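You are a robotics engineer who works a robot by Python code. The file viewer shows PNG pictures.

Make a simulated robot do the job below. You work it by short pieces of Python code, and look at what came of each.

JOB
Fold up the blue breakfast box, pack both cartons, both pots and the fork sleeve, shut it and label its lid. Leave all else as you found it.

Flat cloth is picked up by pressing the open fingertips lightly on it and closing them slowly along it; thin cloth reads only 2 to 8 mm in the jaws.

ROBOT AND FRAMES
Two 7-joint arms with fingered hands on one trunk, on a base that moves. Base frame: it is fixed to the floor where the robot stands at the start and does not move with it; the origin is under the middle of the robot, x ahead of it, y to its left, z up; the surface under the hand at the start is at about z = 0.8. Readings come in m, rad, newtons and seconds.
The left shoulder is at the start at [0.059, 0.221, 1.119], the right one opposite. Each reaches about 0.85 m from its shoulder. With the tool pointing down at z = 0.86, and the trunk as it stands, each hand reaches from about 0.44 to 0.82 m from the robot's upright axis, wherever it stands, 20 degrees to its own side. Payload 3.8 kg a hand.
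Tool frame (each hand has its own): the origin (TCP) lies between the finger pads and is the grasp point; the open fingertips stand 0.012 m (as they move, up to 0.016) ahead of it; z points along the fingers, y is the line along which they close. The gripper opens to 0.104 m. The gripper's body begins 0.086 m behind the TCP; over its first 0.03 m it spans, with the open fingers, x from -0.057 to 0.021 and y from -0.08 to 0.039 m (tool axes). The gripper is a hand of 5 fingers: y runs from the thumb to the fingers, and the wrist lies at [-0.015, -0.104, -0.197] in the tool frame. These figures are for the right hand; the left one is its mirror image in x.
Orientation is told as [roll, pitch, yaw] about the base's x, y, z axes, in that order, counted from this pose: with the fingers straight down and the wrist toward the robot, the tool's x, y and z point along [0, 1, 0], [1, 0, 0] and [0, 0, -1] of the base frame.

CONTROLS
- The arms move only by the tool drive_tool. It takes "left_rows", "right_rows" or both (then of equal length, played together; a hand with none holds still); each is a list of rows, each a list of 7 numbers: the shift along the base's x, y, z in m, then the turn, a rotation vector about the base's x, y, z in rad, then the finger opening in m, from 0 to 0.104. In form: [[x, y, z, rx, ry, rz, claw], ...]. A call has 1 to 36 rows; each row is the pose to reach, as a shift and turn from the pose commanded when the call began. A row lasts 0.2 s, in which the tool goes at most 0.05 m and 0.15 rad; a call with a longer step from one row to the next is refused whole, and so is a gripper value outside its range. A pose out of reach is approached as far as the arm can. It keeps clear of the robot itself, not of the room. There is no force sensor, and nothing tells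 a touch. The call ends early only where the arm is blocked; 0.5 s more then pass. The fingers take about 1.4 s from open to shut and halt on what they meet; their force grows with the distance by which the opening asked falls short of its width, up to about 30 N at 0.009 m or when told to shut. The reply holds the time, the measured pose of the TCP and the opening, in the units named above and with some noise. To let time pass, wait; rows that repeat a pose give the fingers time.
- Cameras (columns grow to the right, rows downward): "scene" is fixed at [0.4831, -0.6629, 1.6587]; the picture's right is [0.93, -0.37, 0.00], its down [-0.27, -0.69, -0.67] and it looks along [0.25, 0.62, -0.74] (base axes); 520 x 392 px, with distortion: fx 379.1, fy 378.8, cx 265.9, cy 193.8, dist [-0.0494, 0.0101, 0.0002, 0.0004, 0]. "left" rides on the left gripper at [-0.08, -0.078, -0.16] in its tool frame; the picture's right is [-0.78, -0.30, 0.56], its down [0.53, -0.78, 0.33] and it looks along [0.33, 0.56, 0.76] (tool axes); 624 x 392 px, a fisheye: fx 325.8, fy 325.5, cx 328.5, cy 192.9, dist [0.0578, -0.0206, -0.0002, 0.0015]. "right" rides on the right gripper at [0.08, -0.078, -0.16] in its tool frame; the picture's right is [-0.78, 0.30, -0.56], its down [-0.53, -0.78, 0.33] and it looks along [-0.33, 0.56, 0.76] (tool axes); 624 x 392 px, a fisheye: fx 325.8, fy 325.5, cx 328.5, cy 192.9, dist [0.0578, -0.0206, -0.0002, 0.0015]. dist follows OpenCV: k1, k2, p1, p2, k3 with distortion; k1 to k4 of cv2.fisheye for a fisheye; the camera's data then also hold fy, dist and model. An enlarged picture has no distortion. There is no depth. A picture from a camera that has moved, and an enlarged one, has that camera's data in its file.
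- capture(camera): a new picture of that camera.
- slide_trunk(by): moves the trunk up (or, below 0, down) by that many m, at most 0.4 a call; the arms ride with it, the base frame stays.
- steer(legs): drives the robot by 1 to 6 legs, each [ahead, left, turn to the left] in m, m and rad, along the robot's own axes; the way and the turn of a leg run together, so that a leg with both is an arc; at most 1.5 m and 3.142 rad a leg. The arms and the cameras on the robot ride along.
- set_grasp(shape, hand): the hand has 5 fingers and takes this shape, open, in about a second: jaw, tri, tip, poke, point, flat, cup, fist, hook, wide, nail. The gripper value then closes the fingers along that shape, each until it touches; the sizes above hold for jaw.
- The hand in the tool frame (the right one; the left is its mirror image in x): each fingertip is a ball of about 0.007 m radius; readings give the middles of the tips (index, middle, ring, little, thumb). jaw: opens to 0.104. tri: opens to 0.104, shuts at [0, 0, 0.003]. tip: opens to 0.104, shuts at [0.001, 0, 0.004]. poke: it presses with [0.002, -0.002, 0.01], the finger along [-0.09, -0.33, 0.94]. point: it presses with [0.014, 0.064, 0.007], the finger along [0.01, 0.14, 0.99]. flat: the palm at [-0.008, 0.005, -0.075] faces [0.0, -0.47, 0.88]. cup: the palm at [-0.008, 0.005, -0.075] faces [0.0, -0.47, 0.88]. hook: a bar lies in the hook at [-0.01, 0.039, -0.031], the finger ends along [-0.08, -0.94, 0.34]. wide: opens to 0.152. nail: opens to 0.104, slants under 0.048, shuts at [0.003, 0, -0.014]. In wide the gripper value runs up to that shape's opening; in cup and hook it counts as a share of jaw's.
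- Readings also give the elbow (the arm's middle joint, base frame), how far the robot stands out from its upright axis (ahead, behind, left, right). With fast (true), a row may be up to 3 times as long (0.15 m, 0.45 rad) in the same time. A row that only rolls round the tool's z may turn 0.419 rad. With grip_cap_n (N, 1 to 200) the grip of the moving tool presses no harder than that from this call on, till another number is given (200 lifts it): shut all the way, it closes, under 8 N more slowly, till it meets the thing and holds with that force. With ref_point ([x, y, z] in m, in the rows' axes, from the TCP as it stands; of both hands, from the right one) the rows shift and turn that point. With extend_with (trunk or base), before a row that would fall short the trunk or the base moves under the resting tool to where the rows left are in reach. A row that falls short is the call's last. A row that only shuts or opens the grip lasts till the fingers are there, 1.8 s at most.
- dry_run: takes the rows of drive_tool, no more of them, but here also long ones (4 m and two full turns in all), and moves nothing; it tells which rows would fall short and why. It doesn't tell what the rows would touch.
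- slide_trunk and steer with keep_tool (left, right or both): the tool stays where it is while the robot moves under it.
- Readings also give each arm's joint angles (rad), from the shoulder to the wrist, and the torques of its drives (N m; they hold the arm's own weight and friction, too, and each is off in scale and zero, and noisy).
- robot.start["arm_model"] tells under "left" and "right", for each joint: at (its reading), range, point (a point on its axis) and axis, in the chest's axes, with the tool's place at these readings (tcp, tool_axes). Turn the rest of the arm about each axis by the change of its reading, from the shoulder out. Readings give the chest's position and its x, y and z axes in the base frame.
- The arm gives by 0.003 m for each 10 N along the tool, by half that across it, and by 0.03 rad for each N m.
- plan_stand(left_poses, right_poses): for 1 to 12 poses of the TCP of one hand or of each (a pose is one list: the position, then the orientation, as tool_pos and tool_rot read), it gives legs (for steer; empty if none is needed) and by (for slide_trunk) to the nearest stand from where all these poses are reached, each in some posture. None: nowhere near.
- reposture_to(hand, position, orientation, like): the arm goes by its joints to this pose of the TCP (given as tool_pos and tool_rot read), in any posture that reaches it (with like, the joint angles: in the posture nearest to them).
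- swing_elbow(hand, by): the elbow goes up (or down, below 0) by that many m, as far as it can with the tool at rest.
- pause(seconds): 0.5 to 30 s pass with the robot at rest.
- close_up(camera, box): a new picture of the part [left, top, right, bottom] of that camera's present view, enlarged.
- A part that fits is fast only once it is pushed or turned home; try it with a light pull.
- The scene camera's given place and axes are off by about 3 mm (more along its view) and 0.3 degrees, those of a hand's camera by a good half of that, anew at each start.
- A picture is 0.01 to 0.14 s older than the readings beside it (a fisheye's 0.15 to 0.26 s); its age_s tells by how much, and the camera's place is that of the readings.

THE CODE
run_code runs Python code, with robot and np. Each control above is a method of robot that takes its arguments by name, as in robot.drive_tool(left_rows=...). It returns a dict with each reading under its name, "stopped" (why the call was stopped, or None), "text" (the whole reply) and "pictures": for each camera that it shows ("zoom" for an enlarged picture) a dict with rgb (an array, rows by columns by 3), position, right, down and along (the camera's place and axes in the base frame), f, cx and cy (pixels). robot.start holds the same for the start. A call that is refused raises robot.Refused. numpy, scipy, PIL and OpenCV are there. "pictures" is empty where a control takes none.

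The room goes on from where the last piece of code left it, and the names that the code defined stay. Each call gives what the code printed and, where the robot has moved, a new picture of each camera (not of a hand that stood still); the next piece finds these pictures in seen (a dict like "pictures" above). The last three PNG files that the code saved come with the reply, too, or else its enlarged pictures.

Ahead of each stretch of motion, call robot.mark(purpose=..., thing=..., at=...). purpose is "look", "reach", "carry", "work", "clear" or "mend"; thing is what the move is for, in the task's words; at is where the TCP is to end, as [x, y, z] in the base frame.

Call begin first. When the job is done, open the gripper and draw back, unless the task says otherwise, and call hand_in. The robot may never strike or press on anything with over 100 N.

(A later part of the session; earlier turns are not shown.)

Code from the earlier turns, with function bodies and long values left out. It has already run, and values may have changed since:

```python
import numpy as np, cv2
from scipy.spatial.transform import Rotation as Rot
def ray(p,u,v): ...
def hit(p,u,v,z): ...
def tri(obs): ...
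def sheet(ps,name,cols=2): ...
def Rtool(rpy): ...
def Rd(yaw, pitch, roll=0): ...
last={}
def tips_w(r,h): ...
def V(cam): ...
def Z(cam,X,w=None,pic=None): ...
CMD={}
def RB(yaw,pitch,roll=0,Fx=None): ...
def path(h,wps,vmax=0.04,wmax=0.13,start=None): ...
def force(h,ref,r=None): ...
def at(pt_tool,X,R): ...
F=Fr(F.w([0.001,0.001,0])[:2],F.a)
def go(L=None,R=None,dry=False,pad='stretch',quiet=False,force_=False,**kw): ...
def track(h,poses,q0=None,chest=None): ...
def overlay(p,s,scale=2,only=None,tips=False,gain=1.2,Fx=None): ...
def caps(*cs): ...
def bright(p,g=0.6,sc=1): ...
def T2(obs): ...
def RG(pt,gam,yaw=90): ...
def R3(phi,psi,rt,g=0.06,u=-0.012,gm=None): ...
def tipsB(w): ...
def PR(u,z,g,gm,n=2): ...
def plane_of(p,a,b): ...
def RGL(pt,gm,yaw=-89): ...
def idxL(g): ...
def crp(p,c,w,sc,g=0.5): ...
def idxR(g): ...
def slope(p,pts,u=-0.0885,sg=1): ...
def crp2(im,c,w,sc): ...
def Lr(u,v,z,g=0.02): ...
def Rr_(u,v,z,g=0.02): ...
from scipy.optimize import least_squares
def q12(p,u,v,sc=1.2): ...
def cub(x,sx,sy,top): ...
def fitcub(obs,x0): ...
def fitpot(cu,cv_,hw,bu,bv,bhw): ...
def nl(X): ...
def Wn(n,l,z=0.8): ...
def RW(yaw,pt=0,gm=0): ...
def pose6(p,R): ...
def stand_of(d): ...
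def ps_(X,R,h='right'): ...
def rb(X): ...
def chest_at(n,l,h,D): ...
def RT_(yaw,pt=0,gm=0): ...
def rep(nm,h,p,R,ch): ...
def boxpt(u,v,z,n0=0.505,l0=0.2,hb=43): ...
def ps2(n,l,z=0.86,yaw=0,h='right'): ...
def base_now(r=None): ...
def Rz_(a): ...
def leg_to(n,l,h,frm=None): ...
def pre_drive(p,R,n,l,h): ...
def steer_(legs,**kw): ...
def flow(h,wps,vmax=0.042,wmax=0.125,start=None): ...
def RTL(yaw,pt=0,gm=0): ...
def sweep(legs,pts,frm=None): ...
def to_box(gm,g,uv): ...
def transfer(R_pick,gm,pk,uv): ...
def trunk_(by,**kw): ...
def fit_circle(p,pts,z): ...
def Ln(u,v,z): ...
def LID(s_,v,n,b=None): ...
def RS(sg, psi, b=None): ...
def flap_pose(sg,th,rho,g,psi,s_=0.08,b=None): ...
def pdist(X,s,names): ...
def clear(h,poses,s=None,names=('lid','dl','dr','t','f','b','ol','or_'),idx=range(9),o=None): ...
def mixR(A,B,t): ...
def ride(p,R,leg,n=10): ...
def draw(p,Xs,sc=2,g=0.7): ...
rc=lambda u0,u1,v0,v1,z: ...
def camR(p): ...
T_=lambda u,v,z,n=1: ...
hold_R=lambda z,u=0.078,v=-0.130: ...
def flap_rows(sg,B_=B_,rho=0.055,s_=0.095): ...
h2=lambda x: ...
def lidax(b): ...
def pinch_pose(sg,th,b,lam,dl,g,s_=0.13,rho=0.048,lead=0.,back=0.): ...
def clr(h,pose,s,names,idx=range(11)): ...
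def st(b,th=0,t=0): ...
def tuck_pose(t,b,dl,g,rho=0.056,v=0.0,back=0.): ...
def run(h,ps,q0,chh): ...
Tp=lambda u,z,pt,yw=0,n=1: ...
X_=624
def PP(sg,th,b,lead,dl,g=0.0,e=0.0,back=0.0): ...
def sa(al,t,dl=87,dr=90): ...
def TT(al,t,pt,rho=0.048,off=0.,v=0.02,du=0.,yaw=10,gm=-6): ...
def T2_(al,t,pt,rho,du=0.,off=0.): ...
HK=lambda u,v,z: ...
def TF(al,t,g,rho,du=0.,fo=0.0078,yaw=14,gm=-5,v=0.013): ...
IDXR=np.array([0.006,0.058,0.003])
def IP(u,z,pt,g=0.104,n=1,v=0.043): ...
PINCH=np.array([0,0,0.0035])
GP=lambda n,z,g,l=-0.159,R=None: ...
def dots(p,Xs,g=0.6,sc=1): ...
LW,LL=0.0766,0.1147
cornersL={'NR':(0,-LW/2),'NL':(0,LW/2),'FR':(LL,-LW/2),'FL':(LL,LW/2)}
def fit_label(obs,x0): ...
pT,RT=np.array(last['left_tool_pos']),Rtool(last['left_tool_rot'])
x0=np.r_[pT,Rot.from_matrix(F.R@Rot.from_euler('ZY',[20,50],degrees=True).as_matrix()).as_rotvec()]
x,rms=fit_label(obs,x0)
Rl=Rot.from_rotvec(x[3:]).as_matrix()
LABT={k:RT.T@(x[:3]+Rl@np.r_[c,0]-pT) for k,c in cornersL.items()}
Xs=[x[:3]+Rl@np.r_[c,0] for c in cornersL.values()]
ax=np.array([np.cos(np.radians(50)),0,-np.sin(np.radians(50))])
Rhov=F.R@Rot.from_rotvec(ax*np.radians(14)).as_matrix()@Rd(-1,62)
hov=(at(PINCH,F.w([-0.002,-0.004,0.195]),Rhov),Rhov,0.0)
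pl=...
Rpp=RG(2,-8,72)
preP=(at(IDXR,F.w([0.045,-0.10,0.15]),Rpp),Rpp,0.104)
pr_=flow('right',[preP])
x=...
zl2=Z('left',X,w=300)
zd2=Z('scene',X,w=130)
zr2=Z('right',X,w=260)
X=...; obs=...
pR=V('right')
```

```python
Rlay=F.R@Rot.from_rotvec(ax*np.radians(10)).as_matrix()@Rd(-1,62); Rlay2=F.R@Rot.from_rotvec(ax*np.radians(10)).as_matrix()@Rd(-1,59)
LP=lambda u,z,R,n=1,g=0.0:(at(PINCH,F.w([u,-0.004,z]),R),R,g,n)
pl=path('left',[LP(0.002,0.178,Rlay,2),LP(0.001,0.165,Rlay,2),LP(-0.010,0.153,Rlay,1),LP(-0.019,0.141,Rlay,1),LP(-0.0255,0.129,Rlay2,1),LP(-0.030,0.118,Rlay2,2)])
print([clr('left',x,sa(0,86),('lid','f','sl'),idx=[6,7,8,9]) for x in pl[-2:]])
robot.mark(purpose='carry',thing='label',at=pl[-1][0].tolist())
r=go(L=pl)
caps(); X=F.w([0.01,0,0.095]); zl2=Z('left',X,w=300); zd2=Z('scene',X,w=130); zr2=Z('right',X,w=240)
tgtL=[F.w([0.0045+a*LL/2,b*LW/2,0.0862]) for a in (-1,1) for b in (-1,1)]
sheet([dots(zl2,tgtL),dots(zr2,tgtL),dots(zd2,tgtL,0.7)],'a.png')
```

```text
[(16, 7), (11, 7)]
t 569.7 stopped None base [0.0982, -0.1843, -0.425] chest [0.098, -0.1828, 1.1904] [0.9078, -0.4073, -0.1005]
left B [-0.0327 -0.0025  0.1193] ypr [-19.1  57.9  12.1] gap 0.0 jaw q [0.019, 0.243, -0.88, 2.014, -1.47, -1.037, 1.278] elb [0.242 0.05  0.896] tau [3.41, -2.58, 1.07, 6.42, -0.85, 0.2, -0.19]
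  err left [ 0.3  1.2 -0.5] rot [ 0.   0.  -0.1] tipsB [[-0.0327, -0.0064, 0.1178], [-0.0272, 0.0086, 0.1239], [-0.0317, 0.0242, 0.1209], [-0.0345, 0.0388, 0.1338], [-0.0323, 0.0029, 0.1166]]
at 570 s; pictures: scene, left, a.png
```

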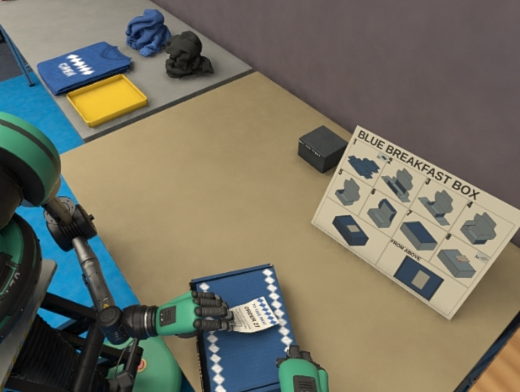

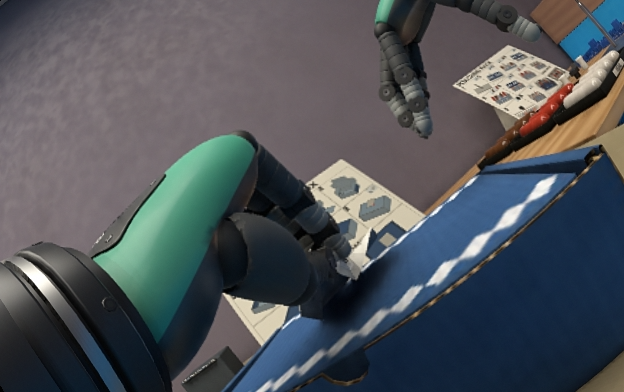

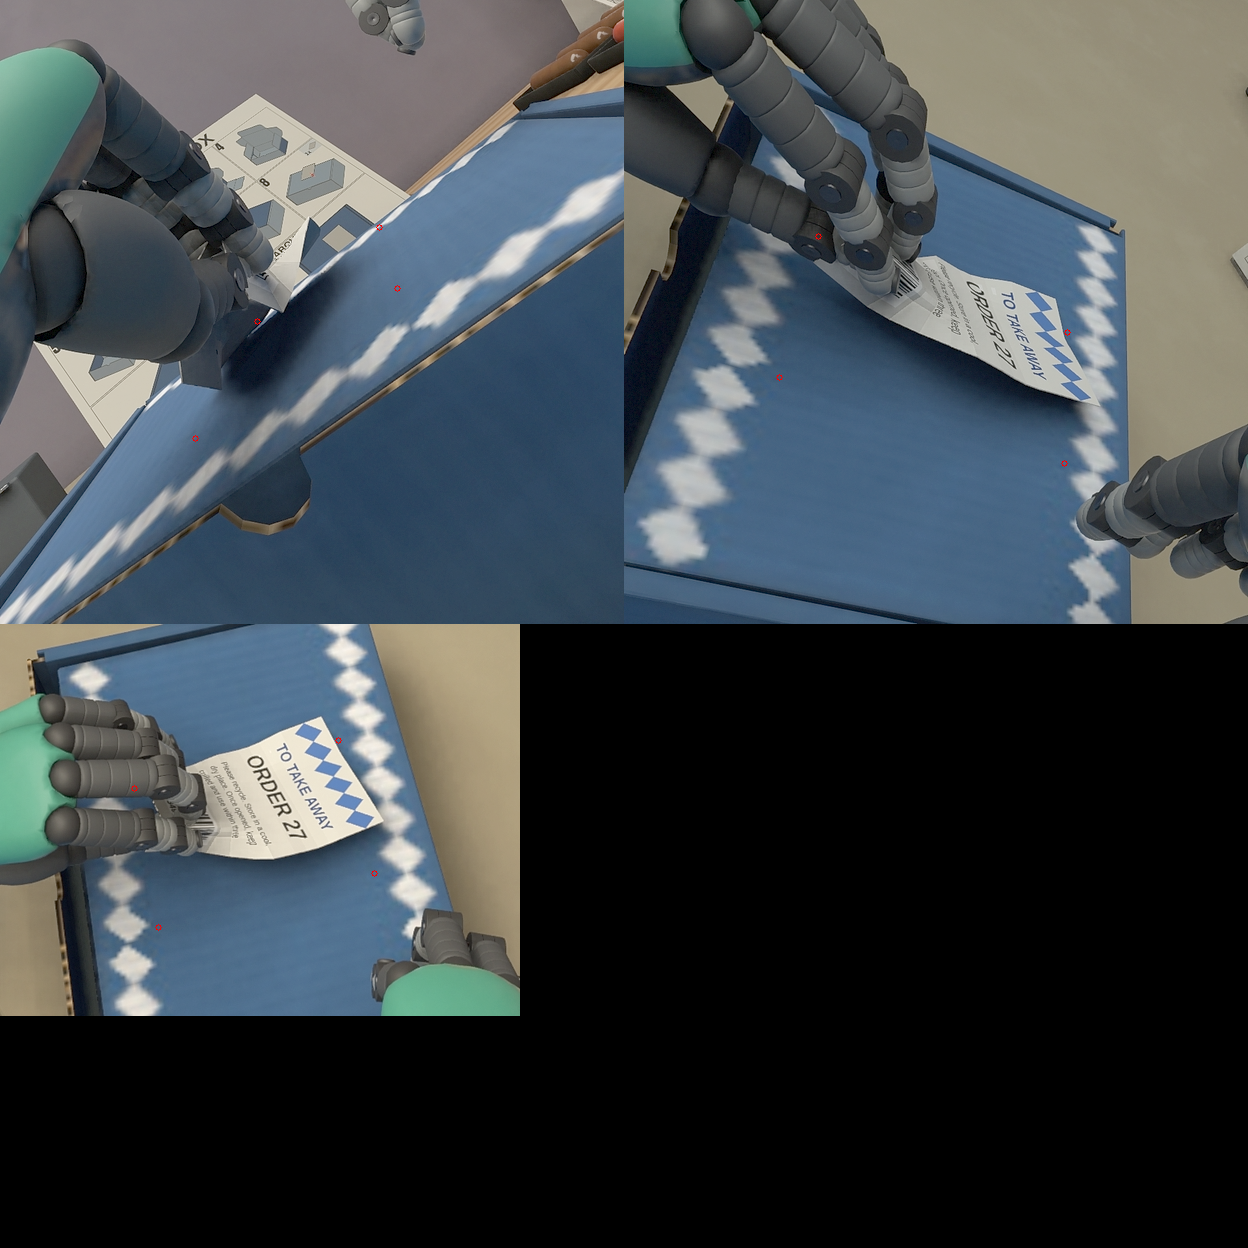

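```python
for k,obs in (('FR',[(zl2,306,217),(zr2,1099-X_,404),(zd2,383,822-X_)]),('FL',[(zr2,1055-X_,298),(zd2,321,717-X_)]),('midR',[(zr2,1020-X_,385),(zd2,275,859-X_)])):
    X,res=tri(obs); print(k,F.b(X).round(4),res)
z3=Z('right',F.w([-0.01,0,0.105]),w=120); z4=Z('left',F.w([-0.01,0,0.105]),w=150)
sheet([bright(z3,0.6),bright(z4,0.5)],'a.png')
print(last['left_fingertips'])
```

```text
FR [ 0.069  -0.0176  0.1081] [0.0053 0.002  0.004 ]
FL [0.0544 0.0529 0.0896] [0.001 0.001]
midR [ 0.017  -0.0401  0.1303] [0.008 0.008]
[[-0.004, -0.0006, 0.001], [0.0123, 0.0047, 0.0014], [0.0266, -0.0028, -0.002], [0.0419, 0.0042, -0.0121], [0.0051, -0.0031, 0.0013]]
at 570 s; pictures: a.png
```

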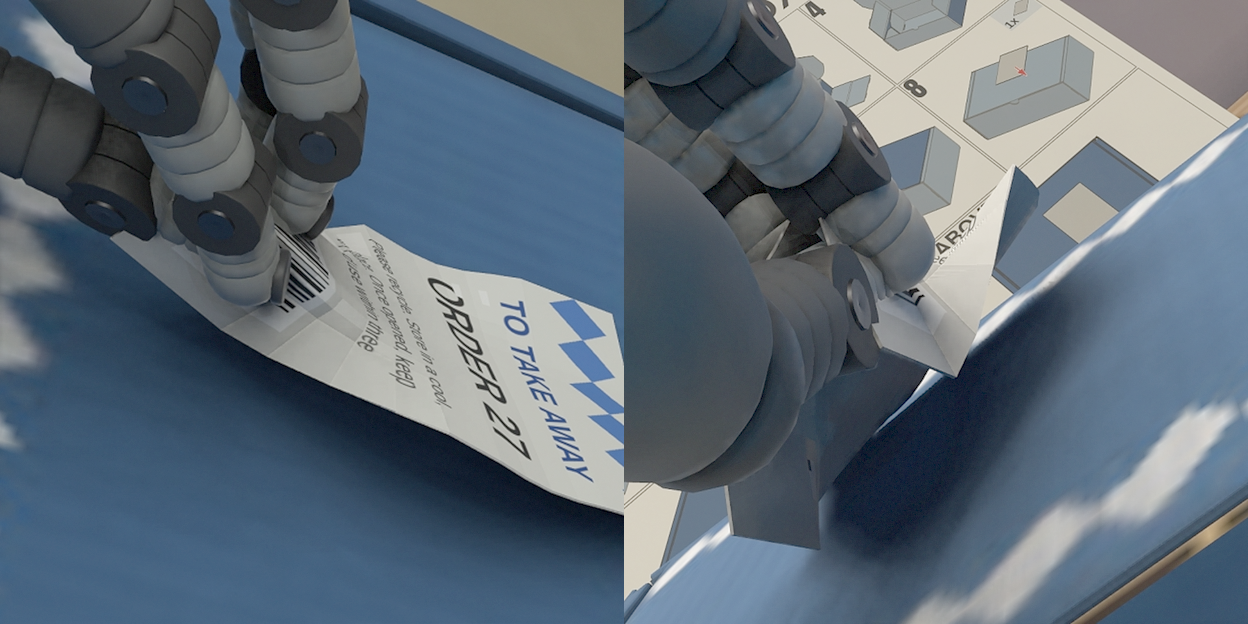

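```python
pc,Rc,_=CMD['left']
robot.mark(purpose='mend',thing='label (ease the pinch)',at=pc.tolist())
r=go(L=[(pc+[0,0,0.003],Rc,0.0)]*2,grip_cap_n=4); print(r['left_fingertips'])
caps(); X=F.w([0.01,0,0.095]); zl2=Z('left',X,w=200); zd2=Z('scene',X,w=130); zr2=Z('right',X,w=200)
sheet([dots(zl2,tgtL),dots(zr2,tgtL),dots(zd2,tgtL,0.7)],'a.png')
```

```text
t 570.6 stopped None base [0.0982, -0.1843, -0.425] chest [0.0981, -0.1827, 1.1904] [0.9078, -0.4073, -0.1006]
left B [-0.0338 -0.0038  0.1208] ypr [-19.   57.9  12. ] gap 0.0 jaw q [0.021, 0.241, -0.878, 2.021, -1.464, -1.035, 1.269] elb [0.242 0.05  0.896] tau [3.6, -2.81, 1.07, 6.16, -0.95, 0.15, -0.13]
  err left [-0.8 -0.  -2. ] rot [-0.   0.  -0.1] tipsB [[-0.0322, -0.0104, 0.1199], [-0.0266, 0.0055, 0.1266], [-0.0297, 0.0229, 0.1237], [-0.0354, 0.0388, 0.1344], [-0.0335, 0.0006, 0.1187]]
[[-0.0063, 0.0012, 0.0023], [0.0109, 0.0069, 0.0025], [0.0272, -0.0001, 0.0], [0.0431, 0.0033, -0.0115], [0.0041, -0.0024, 0.001]]
at 571 s; pictures: scene, a.png
```

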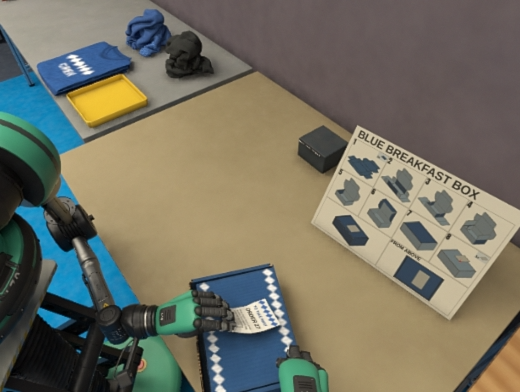

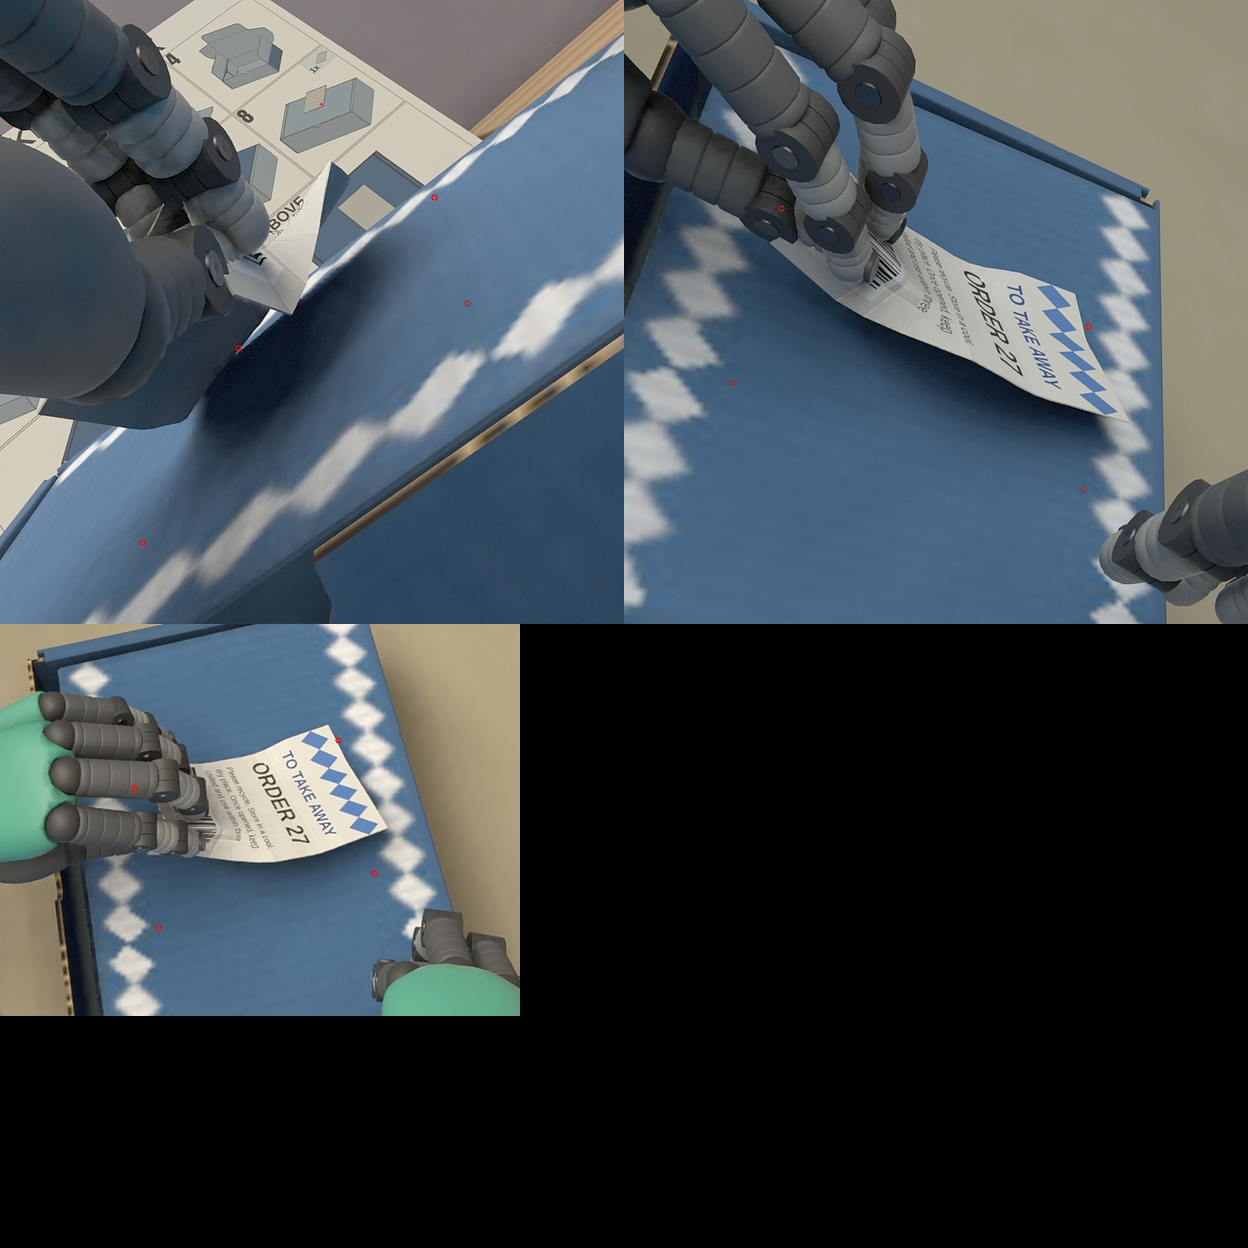

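```python
Q={}
for k,obs in (('FR3',[(zl2,332,163),(zr2,1131-X_,422),(zd2,387,829-X_)]),('FR',[(zr2,1131-X_,422),(zd2,387,829-X_)]),('FL',[(zr2,1075-X_,292),(zd2,329,725-X_)]),('dR',[(zr2,1107-X_,413),(zd2,367,834-X_)]),('dL',[(zr2,1040-X_,287),(zd2,308,732-X_)])):
    X,res=tri(obs); Q[k]=F.b(X); print(k,F.b(X).round(4),res)
print(np.linalg.norm(Q['FR']-Q['FL']),np.degrees(np.arctan2(Q['FR'][0]-Q['FL'][0],Q['FL'][1]-Q['FR'][1])))
print(F.b(zr2['position']).round(3),F.b(zd2['position']).round(3),F.b(zl2['position']).round(3))
sheet([dots(zl2,[F.w(Q['FR']),F.w(Q['FL'])],0.5,2)],'a.png',cols=1)
```

```text
FR3 [ 0.0695 -0.0233  0.1103] [0.0036 0.0018 0.0035]
FR [ 0.0696 -0.0248  0.1091] [0.0021 0.0021]
FL [0.0561 0.0473 0.0907] [0.0024 0.0024]
dR [ 0.059  -0.0261  0.1114] [0.0015 0.0015]
dL [0.044  0.0484 0.0857] [0.0028 0.0028]
0.07559804516512648 10.596051869316677
[-0.046 -0.22   0.317] [-0.037 -0.322  0.859] [-0.22  -0.057  0.13 ]
at 571 s; pictures: a.png
```

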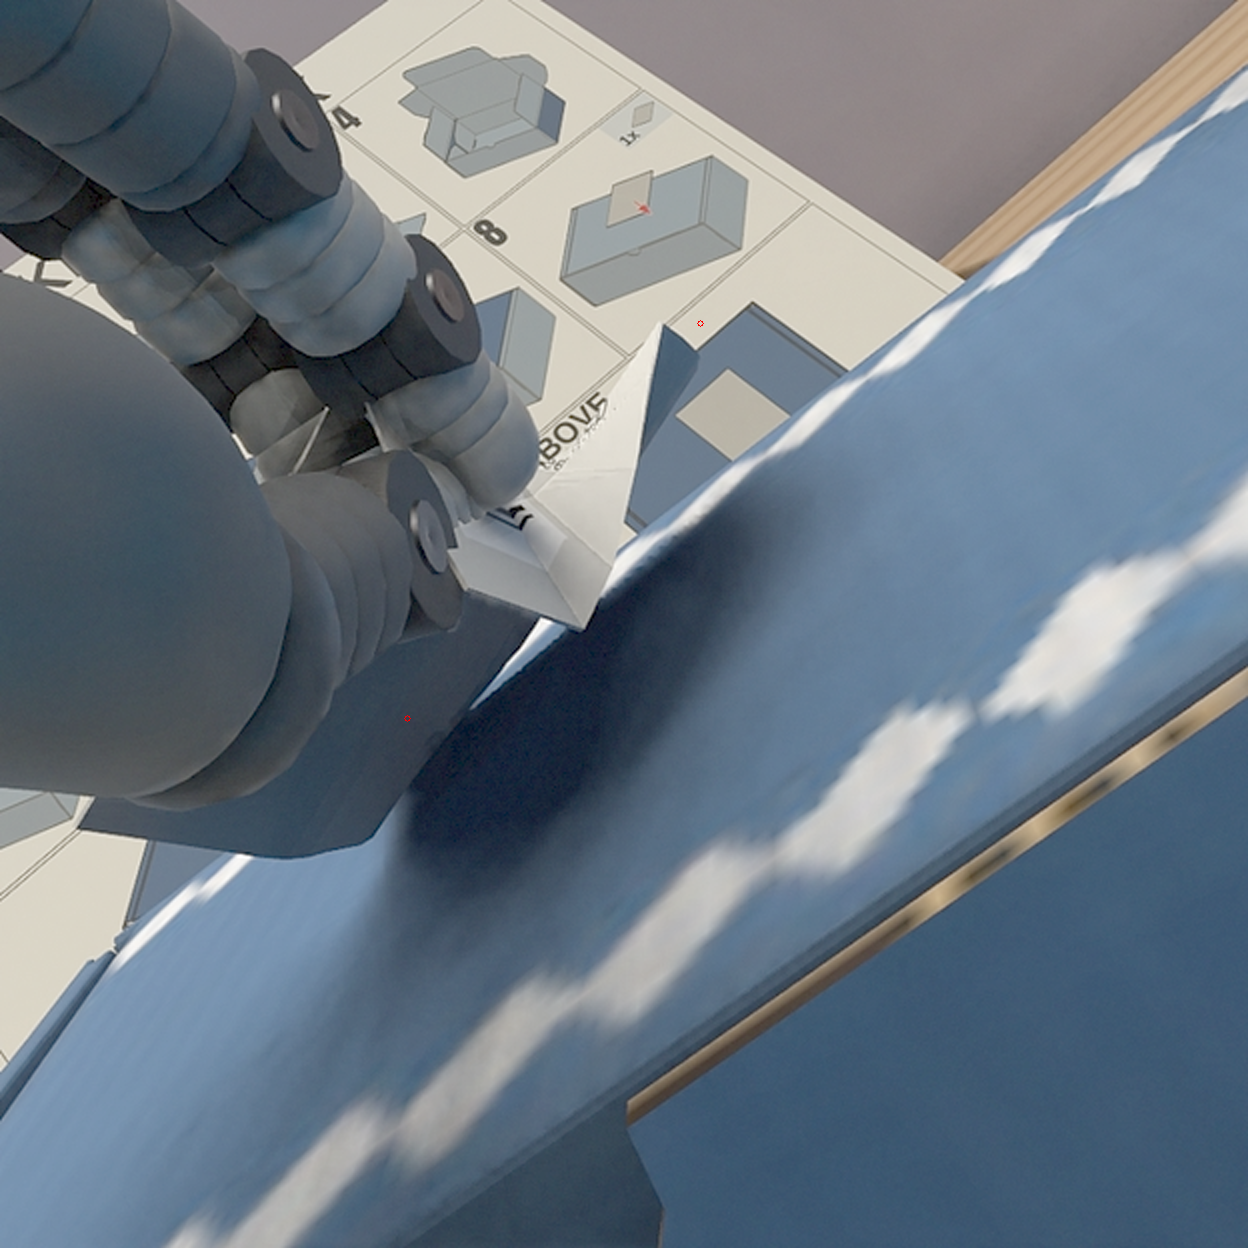

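```python
pc,Rc,_=CMD['left']; pin=pc+Rc@PINCH
Qr=F.R@(Rot.from_euler('y',4,degrees=True)*Rot.from_euler('x',13,degrees=True)*Rot.from_euler('z',-10.6,degrees=True)).as_matrix()@F.R.T
mid=F.w((Q['FR']+Q['FL'])/2); Rn_=Qr@Rc
mid2=F.b(pin+Qr@(mid-pin)); print('mid after',mid2.round(4),'pin',F.b(pin).round(4))
pin2=pin+F.R@[0.062-mid2[0],0.0-mid2[1],0.0]
adj=(at(PINCH,pin2,Rn_),Rn_,0.0)
print(F.b(pin2).round(4),[clr('left',adj,sa(0,86),('lid','f','sl'),idx=[i]) for i in (0,6,7,8,9)])
pl=path('left',[(adj[0]+[0,0,0.002],mixR(Rc,Rn_,0.7),0.0,3),(adj[0]-[0,0,0.002],Rn_,0.0,2)])
Rpp=RG(-2,-4,78); PR=lambda u,v,z,n=1:(at(IDXR,F.w([u,v,z]),Rpp),Rpp,0.104,n)
pr_=flow('right',[PR(0.033,-0.03,0.128)])
robot.mark(purpose='carry',thing='label (square it on the lid)',at=adj[0].tolist())
r=go(L=pl,R=pr_)
caps(); X=F.w([0.01,0,0.095]); zl2=Z('left',X,w=200); zd2=Z('scene',X,w=130); zr2=Z('right',X,w=240)
sheet([dots(zl2,tgtL),dots(zr2,tgtL),dots(zd2,tgtL,0.7)],'a.png')
```

```text
mid after [ 0.0624 -0.0013  0.0935] pin [-0.03  -0.004  0.121]
[-0.0304 -0.0027  0.121 ] [(32, 0), (23, 6), (22, 7), (37, 8), (112, 9)]
t 572.2 stopped None base [0.0982, -0.1843, -0.425] chest [0.0979, -0.183, 1.1904] [0.9078, -0.4073, -0.1005]
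left B [-0.0342 -0.0032  0.1224] ypr [-41.2  47.3  26. ] gap 0.0 jaw q [0.035, 0.354, -0.827, 2.171, -1.082, -0.901, 0.866] elb [0.258 0.076 0.905] tau [3.75, -1.76, 1.84, 6.13, -0.86, 0.39, -0.07]
right B [ 0.0249 -0.0888  0.1324] ypr [77.8 -2.   3.8] gap 0.1028 jaw q [1.229, 0.38, -0.984, 1.201, 1.571, -1.477, -0.953] elb [ 0.244 -0.586  1.08 ] tau [19.07, -0.06, 7.19, 3.02, 0.52, 0.27, -0.04]
  err left [-1.1 -0.9  1.3] rot [-0.1 -0.3 -0.1] tipsB [[-0.0308, -0.0116, 0.1221], [-0.0237, 0.0036, 0.1276], [-0.0247, 0.021, 0.1304], [-0.0265, 0.0348, 0.1446], [-0.0349, -0.0012, 0.1176]]
  err right [-2.1 -0.9 -0.2] rot [-0.  -0.2 -0.2] tipsB [[0.0298, -0.0342, 0.1261], [0.0481, -0.0331, 0.1257], [0.065, -0.0367, 0.1288], [0.0788, -0.045, 0.1446], [0.0124, -0.1472, 0.1321]]
at 572 s; pictures: scene, right, left, a.png
```

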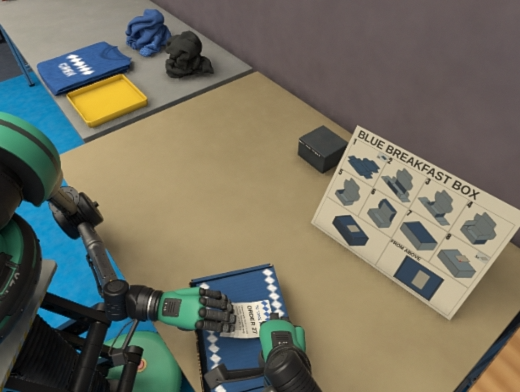

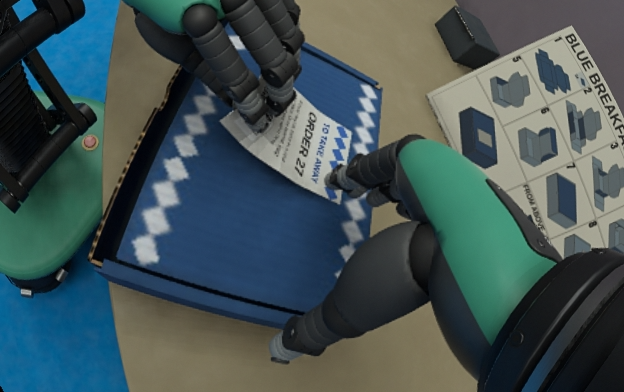

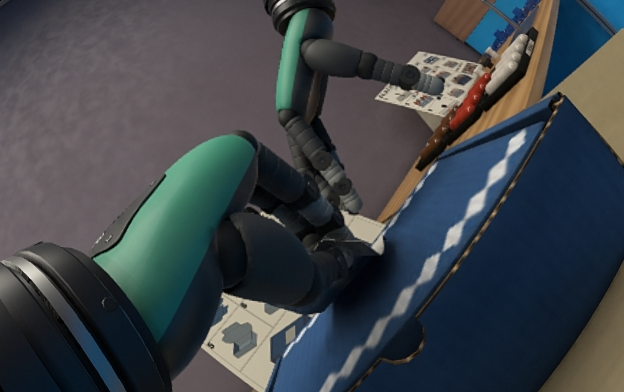

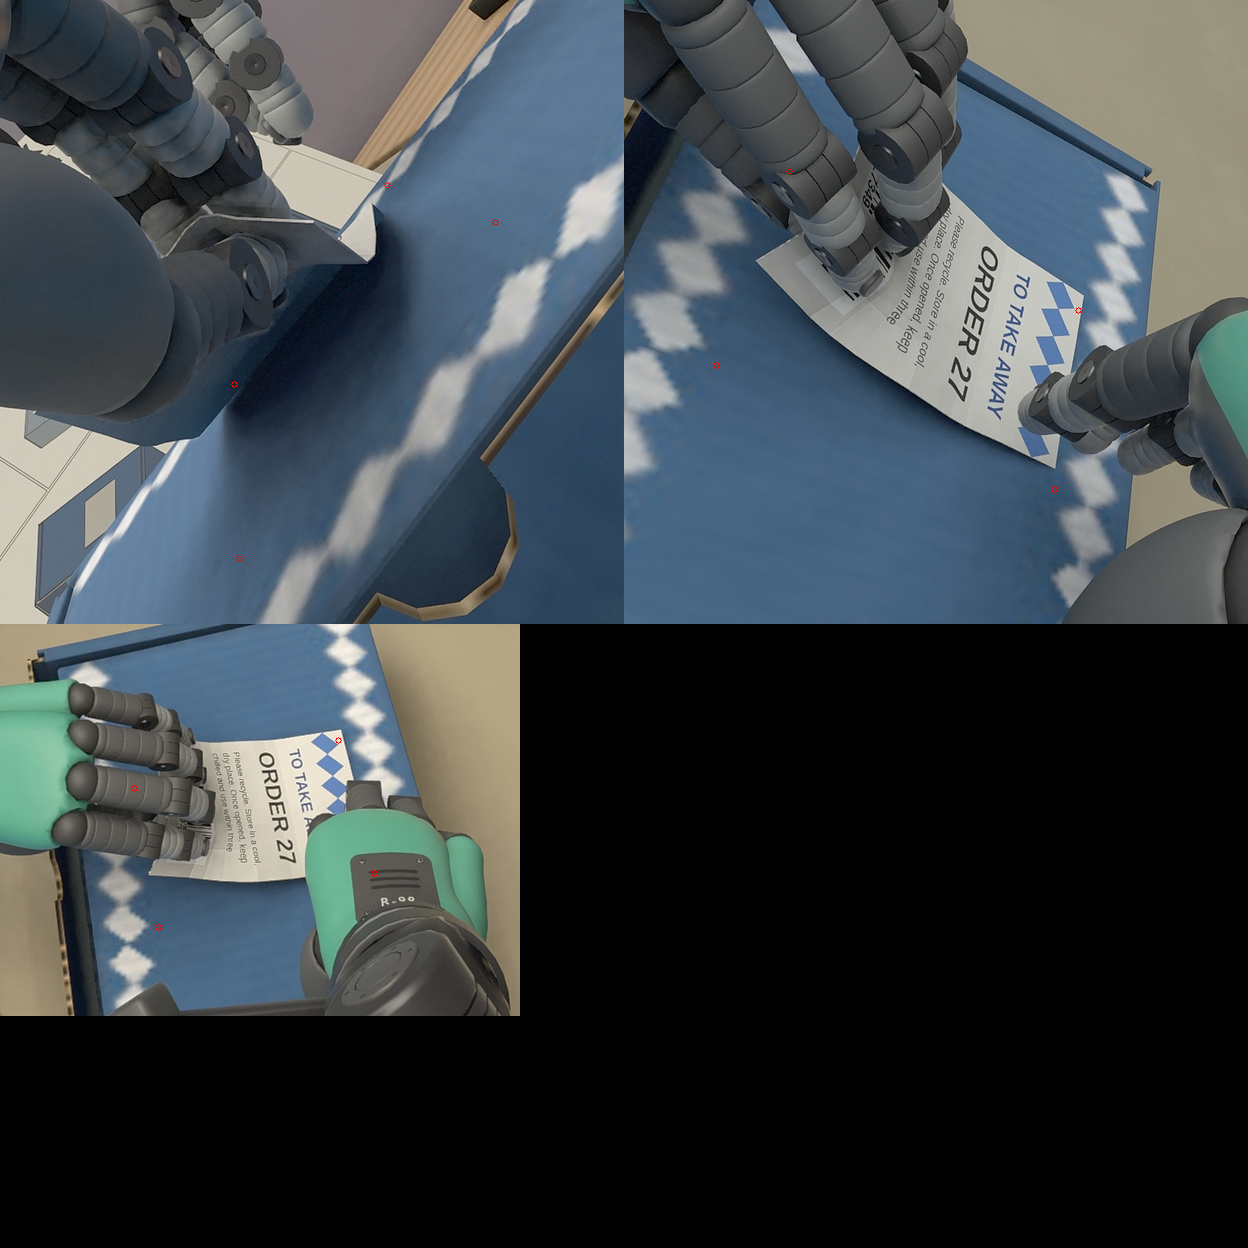

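```python
print(F.b(hit(zr2,1054-X_,468,0.887)).round(4),F.b(hit(zr2,1084-X_,296,0.887)).round(4))
pc,Rc,_=CMD['left']; refR=last
pl=[(pc+F.R@[0,-0.0025,0],Rc,0.0),(pc+F.R@[0,-0.0045,-0.001],Rc,0.0)]
pr_=path('right',[PR(0.034,-0.008,0.118,1),PR(0.034,0.002,0.104,2),PR(0.034,0.002,0.084,3)])
robot.mark(purpose='work',thing='label (press its far end down)',at=pr_[-1][0].tolist())
r=go(L=pl,R=pr_,pad='hold'); print(force('right',refR))
caps(); X=F.w([0.01,0,0.095]); zl2=Z('left',X,w=200); zd2=Z('scene',X,w=130); zr2=Z('right',X,w=280)
sheet([dots(zl2,tgtL),dots(zr2,tgtL),dots(zd2,tgtL,0.7)],'a.png')
```

```text
[ 0.0601 -0.031   0.087 ] [0.0633 0.0455 0.087 ]
t 574.0 stopped None base [0.0982, -0.1843, -0.425] chest [0.0967, -0.183, 1.1899] [0.9078, -0.4074, -0.0996]
left B [-0.0332 -0.0068  0.1194] ypr [-41.1  47.   25.7] gap 0.0 jaw q [0.044, 0.339, -0.829, 2.155, -1.073, -0.906, 0.855] elb [0.262 0.071 0.903] tau [3.95, -2.45, 1.03, 7.09, -0.83, 0.76, -0.04]
right B [ 0.0281 -0.0568  0.0973] ypr [77.7 -0.3  3.1] gap 0.1018 jaw q [1.18, 0.339, -1.028, 1.187, 1.559, -1.372, -0.965] elb [ 0.249 -0.573  1.068] tau [9.43, -0.15, 0.26, 1.2, -0.71, -0.14, -0.03]
  err left [-0.1  0.  -0.7] rot [ 0.   0.1 -0.2] tipsB [[-0.0299, -0.0152, 0.1191], [-0.0227, -0.0, 0.1246], [-0.0236, 0.0173, 0.1274], [-0.0253, 0.0312, 0.1416], [-0.0346, -0.006, 0.1134]]
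  err right [ 0.1 -0.9  8.7] rot [ 1.4 -1.2 -0.3] tipsB [[0.0332, -0.0021, 0.0925], [0.0505, -0.0027, 0.0934], [0.0683, -0.0047, 0.0958], [0.0818, -0.0135, 0.1117], [0.0156, -0.1152, 0.0952]]
[ 0.1 -3.8 18.9]
at 574 s; pictures: scene, right, left, a.png
```

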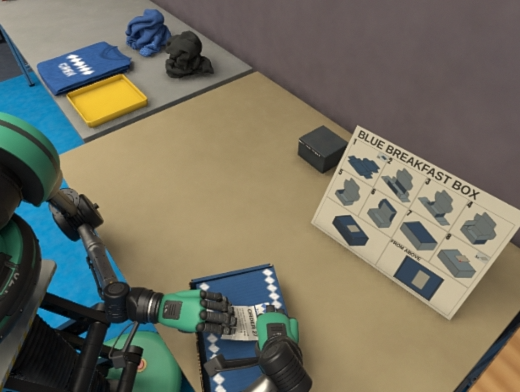

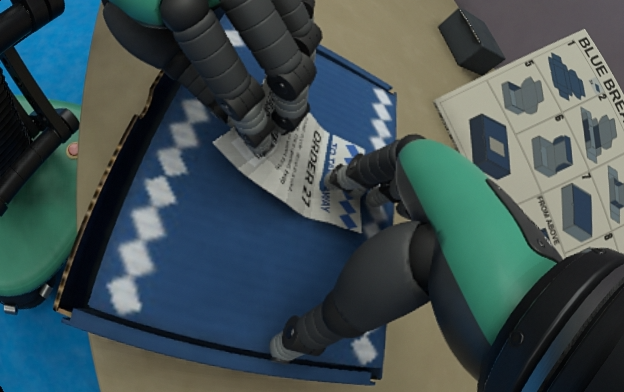

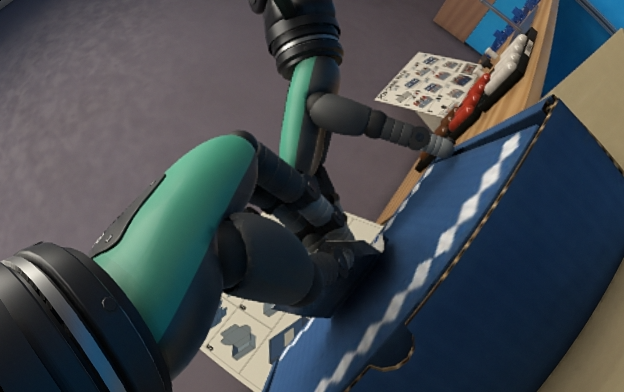

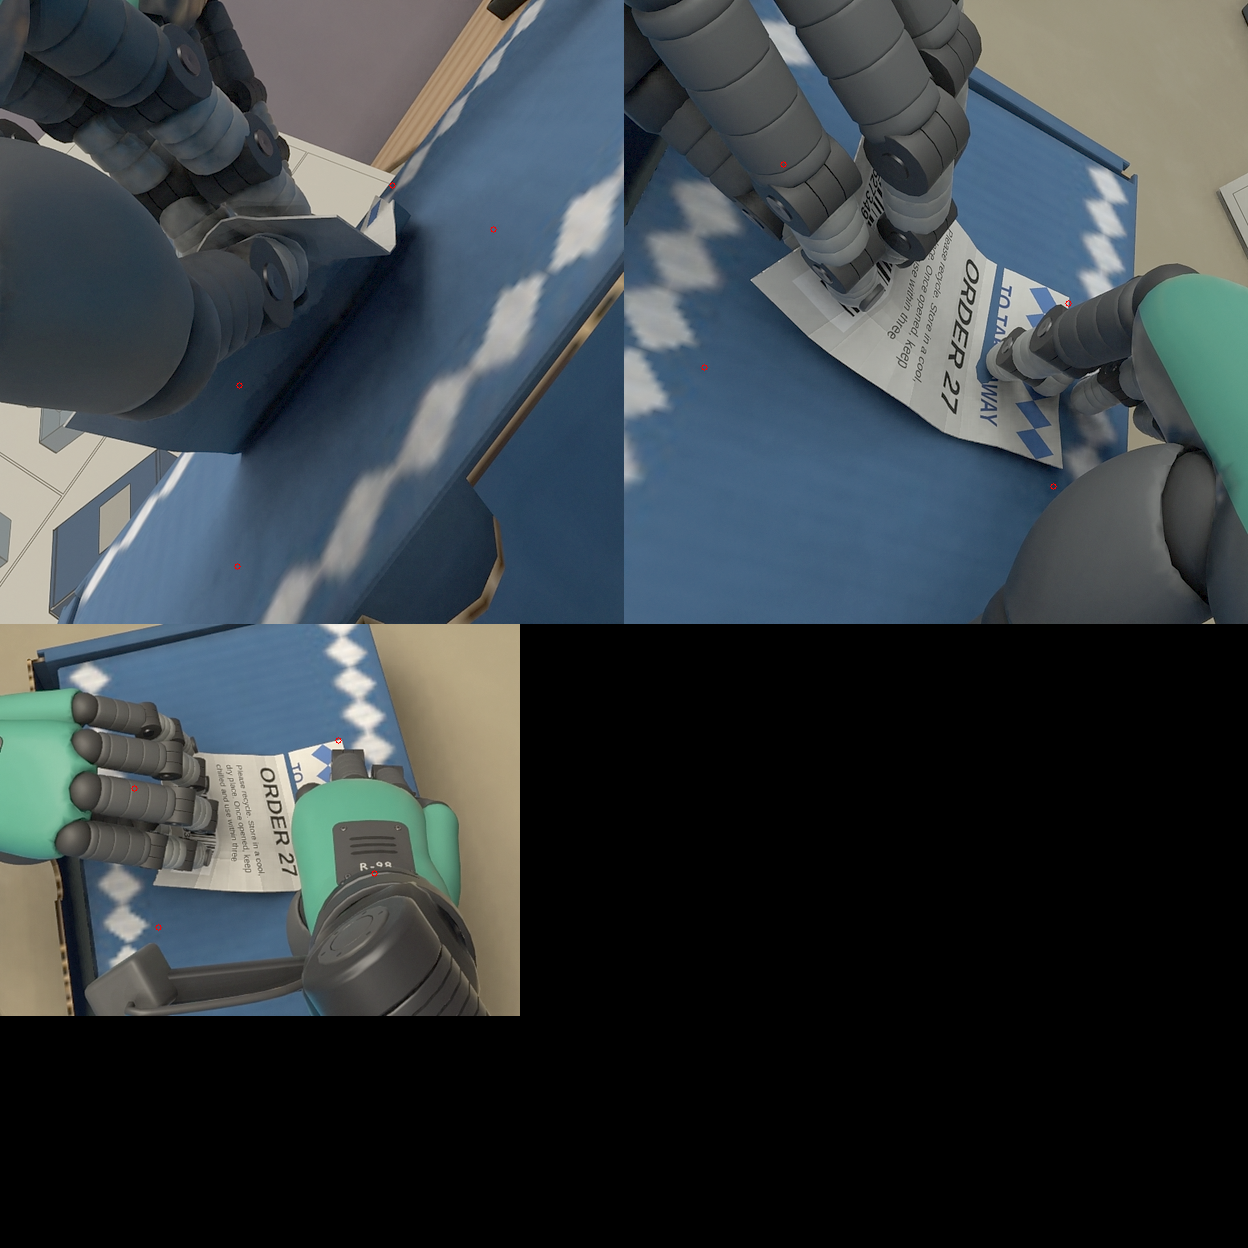

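```python
pc,Rc,_=CMD['left']; Rpk=RB(-20,35,5)
pl=[(pc+F.R@[-0.002,0,0.001],Rc,0.018)]+flow('left',[(pc+F.R@[-0.022,0.003,0.005],Rc,0.024,2),(pc+F.R@[-0.05,0.02,0.022],mixR(Rc,Rpk,0.15),0.03,1.5),(F.w([-0.075,0.12,0.18]),mixR(Rc,Rpk,0.6),0.06),(F.w([-0.04,0.24,0.19]),Rpk,0.09)],start=(pc+F.R@[-0.002,0,0.001],Rc,0.018))
m,em,o=track('left',pl); print(len(pl),round(m,2),round(em,4),o[-1][0].round(2),[clr('left',x,sa(0,86),('lid','f','sl'),idx=[6,7,8])[0] for x in pl])
if go(L=pl,dry=True):
    robot.mark(purpose='clear',thing='label',at=pl[-1][0].tolist())
    r=go(L=pl,grip_cap_n=200)
    caps(); X=F.w([0.0,0,0.09]); zl2=Z('left',X,w=200); zd2=Z('scene',X,w=130); zr2=Z('right',X,w=280)
    sheet([dots(zl2,tgtL),dots(zr2,tgtL),dots(zd2,tgtL,0.7)],'a.png')
```

```text
11 0.02 0.0903 [-0.39  0.09  0.32  2.49  0.47 -0.83 -0.24] [15, 15, 16, 23, 35, 47, 58, 62, 77, 103, 133]
dry 11 rows: left hand would fall short: row 7, 8, 9, 10, 11 (row 7: joint 4 at its end (1 is at the shoulder); short by 0.035 m and 0.035 rad; the last pose is in reach with the trunk moved by 0.1 m; with extend_with the robot looks for a place from which the rows are in reach)
left fingertips at the last pose, as now bent (base frame): [[0.555, -0.112, 0.989], [0.563, -0.097, 0.991], [0.564, -0.079, 0.992], [0.566, -0.064, 1.004], [0.548, -0.103, 0.984]]
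at 574 s; pictures: scene
```

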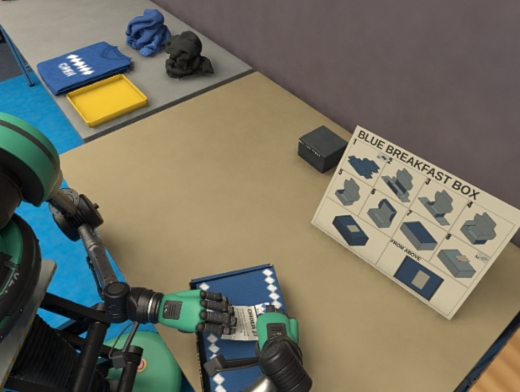

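```python
Rpk=RB(-15,48,10)
pl=[(pc+F.R@[-0.002,0,0.001],Rc,0.018)]+flow('left',[(pc+F.R@[-0.022,0.002,0.004],Rc,0.024,2),(pc+F.R@[-0.046,0.012,0.012],Rc,0.03,1.5),(F.w([-0.055,0.10,0.15]),mixR(Rc,Rpk,0.4),0.05),(F.w([0.06,0.24,0.16]),Rpk,0.09)],start=(pc+F.R@[-0.002,0,0.001],Rc,0.018))
m,em,o=track('left',pl); print(len(pl),round(m,2),round(em,4),o[-1][0].round(2),[clr('left',x,sa(0,86),('lid','f','sl'),idx=[6,7,8])[0] for x in pl])
if go(L=pl,dry=True):
    robot.mark(purpose='clear',thing='label',at=pl[-1][0].tolist())
    r=go(L=pl,grip_cap_n=200)
    caps(); X=F.w([0.0,0,0.09]); zl2=Z('left',X,w=200); zd2=Z('scene',X,w=130); zr2=Z('right',X,w=280)
    sheet([dots(zl2,tgtL),dots(zr2,tgtL),dots(zd2,tgtL,0.7)],'a.png')
```

```text
12 0.02 0.0066 [-0.31  0.92 -0.11  2.39 -0.64 -0.85  1.28] [15, 15, 15, 18, 23, 27, 31, 31, 42, 64, 89, 113]
dry 12 rows: left hand would fall short: row 9 (row 9: joint 4 at its end (1 is at the shoulder); short by 0.01 m and 0.017 rad; another posture of the arm reaches the last pose; with extend_with the robot looks for a place from which the rows are in reach)
left fingertips at the last pose, as now bent (base frame): [[0.656, -0.125, 0.96], [0.661, -0.109, 0.963], [0.658, -0.09, 0.963], [0.655, -0.075, 0.975], [0.649, -0.117, 0.954]]
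at 574 s; pictures: scene
```

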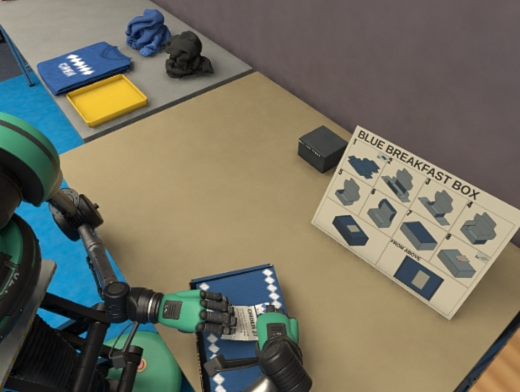

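```python
Rpk=RB(5,56,0)
pl=[(pc+F.R@[-0.002,0,0.001],Rc,0.018)]+flow('left',[(pc+F.R@[-0.022,0.002,0.004],Rc,0.024,2),(pc+F.R@[-0.044,0.012,0.012],mixR(Rc,Rpk,0.15),0.03,1.5),(F.w([-0.045,0.10,0.145]),mixR(Rc,Rpk,0.7),0.05),(F.w([0.09,0.24,0.15]),Rpk,0.09)],start=(pc+F.R@[-0.002,0,0.001],Rc,0.018))
m,em,o=track('left',pl); print(len(pl),round(m,2),round(em,4),o[-1][0].round(2),[clr('left',x,sa(0,86),('lid','f','sl'),idx=[6,7,8,9])[0] for x in pl])
cR=CMD['right'][0]+CMD['right'][1]@[0.08,-0.078,-0.16]; print([round(float(np.linalg.norm(x[0]+x[1]@[-0.08,-0.078,-0.16]-cR)),2) for x in pl])
if go(L=pl,dry=True):
    robot.mark(purpose='clear',thing='label',at=pl[-1][0].tolist())
    r=go(L=pl,grip_cap_n=200)
    caps(); X=F.w([0.0,0,0.09]); zl2=Z('left',X,w=200); zd2=Z('scene',X,w=130); zr2=Z('right',X,w=280)
    sheet([dots(zl2,tgtL),dots(zr2,tgtL),dots(zd2,tgtL,0.7)],'a.png')
```

```text
12 0.15 0.0 [-0.13  0.67 -0.28  2.21 -0.99 -0.96  1.43] [15, 15, 16, 18, 22, 24, 25, 22, 31, 53, 64, 62]
[0.23, 0.23, 0.24, 0.25, 0.25, 0.25, 0.24, 0.24, 0.24, 0.25, 0.26, 0.27]
dry 12 rows: every row is in reach
t 577.5 stopped None base [0.0982, -0.1842, -0.425] chest [0.0976, -0.1824, 1.1902] [0.9079, -0.4072, -0.0997]
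left B [0.0919 0.2401 0.1486] ypr [ 5.4 55.9 -0.6] gap 0.0893 jaw q [-0.127, 0.654, -0.283, 2.204, -0.991, -0.955, 1.429] elb [0.273 0.17  0.951] tau [3.69, 2.21, 4.28, 5.65, -0.96, 0.02, -0.09]
  err left [ 1.9  0.1 -1.4] rot [-0.3  0.  -0. ] tipsB [[0.1247, 0.2371, 0.1896], [0.1227, 0.2538, 0.189], [0.1202, 0.2711, 0.1914], [0.1029, 0.2833, 0.1961], [0.0642, 0.2371, 0.1021]]
at 578 s; pictures: scene, right, left, a.png
```

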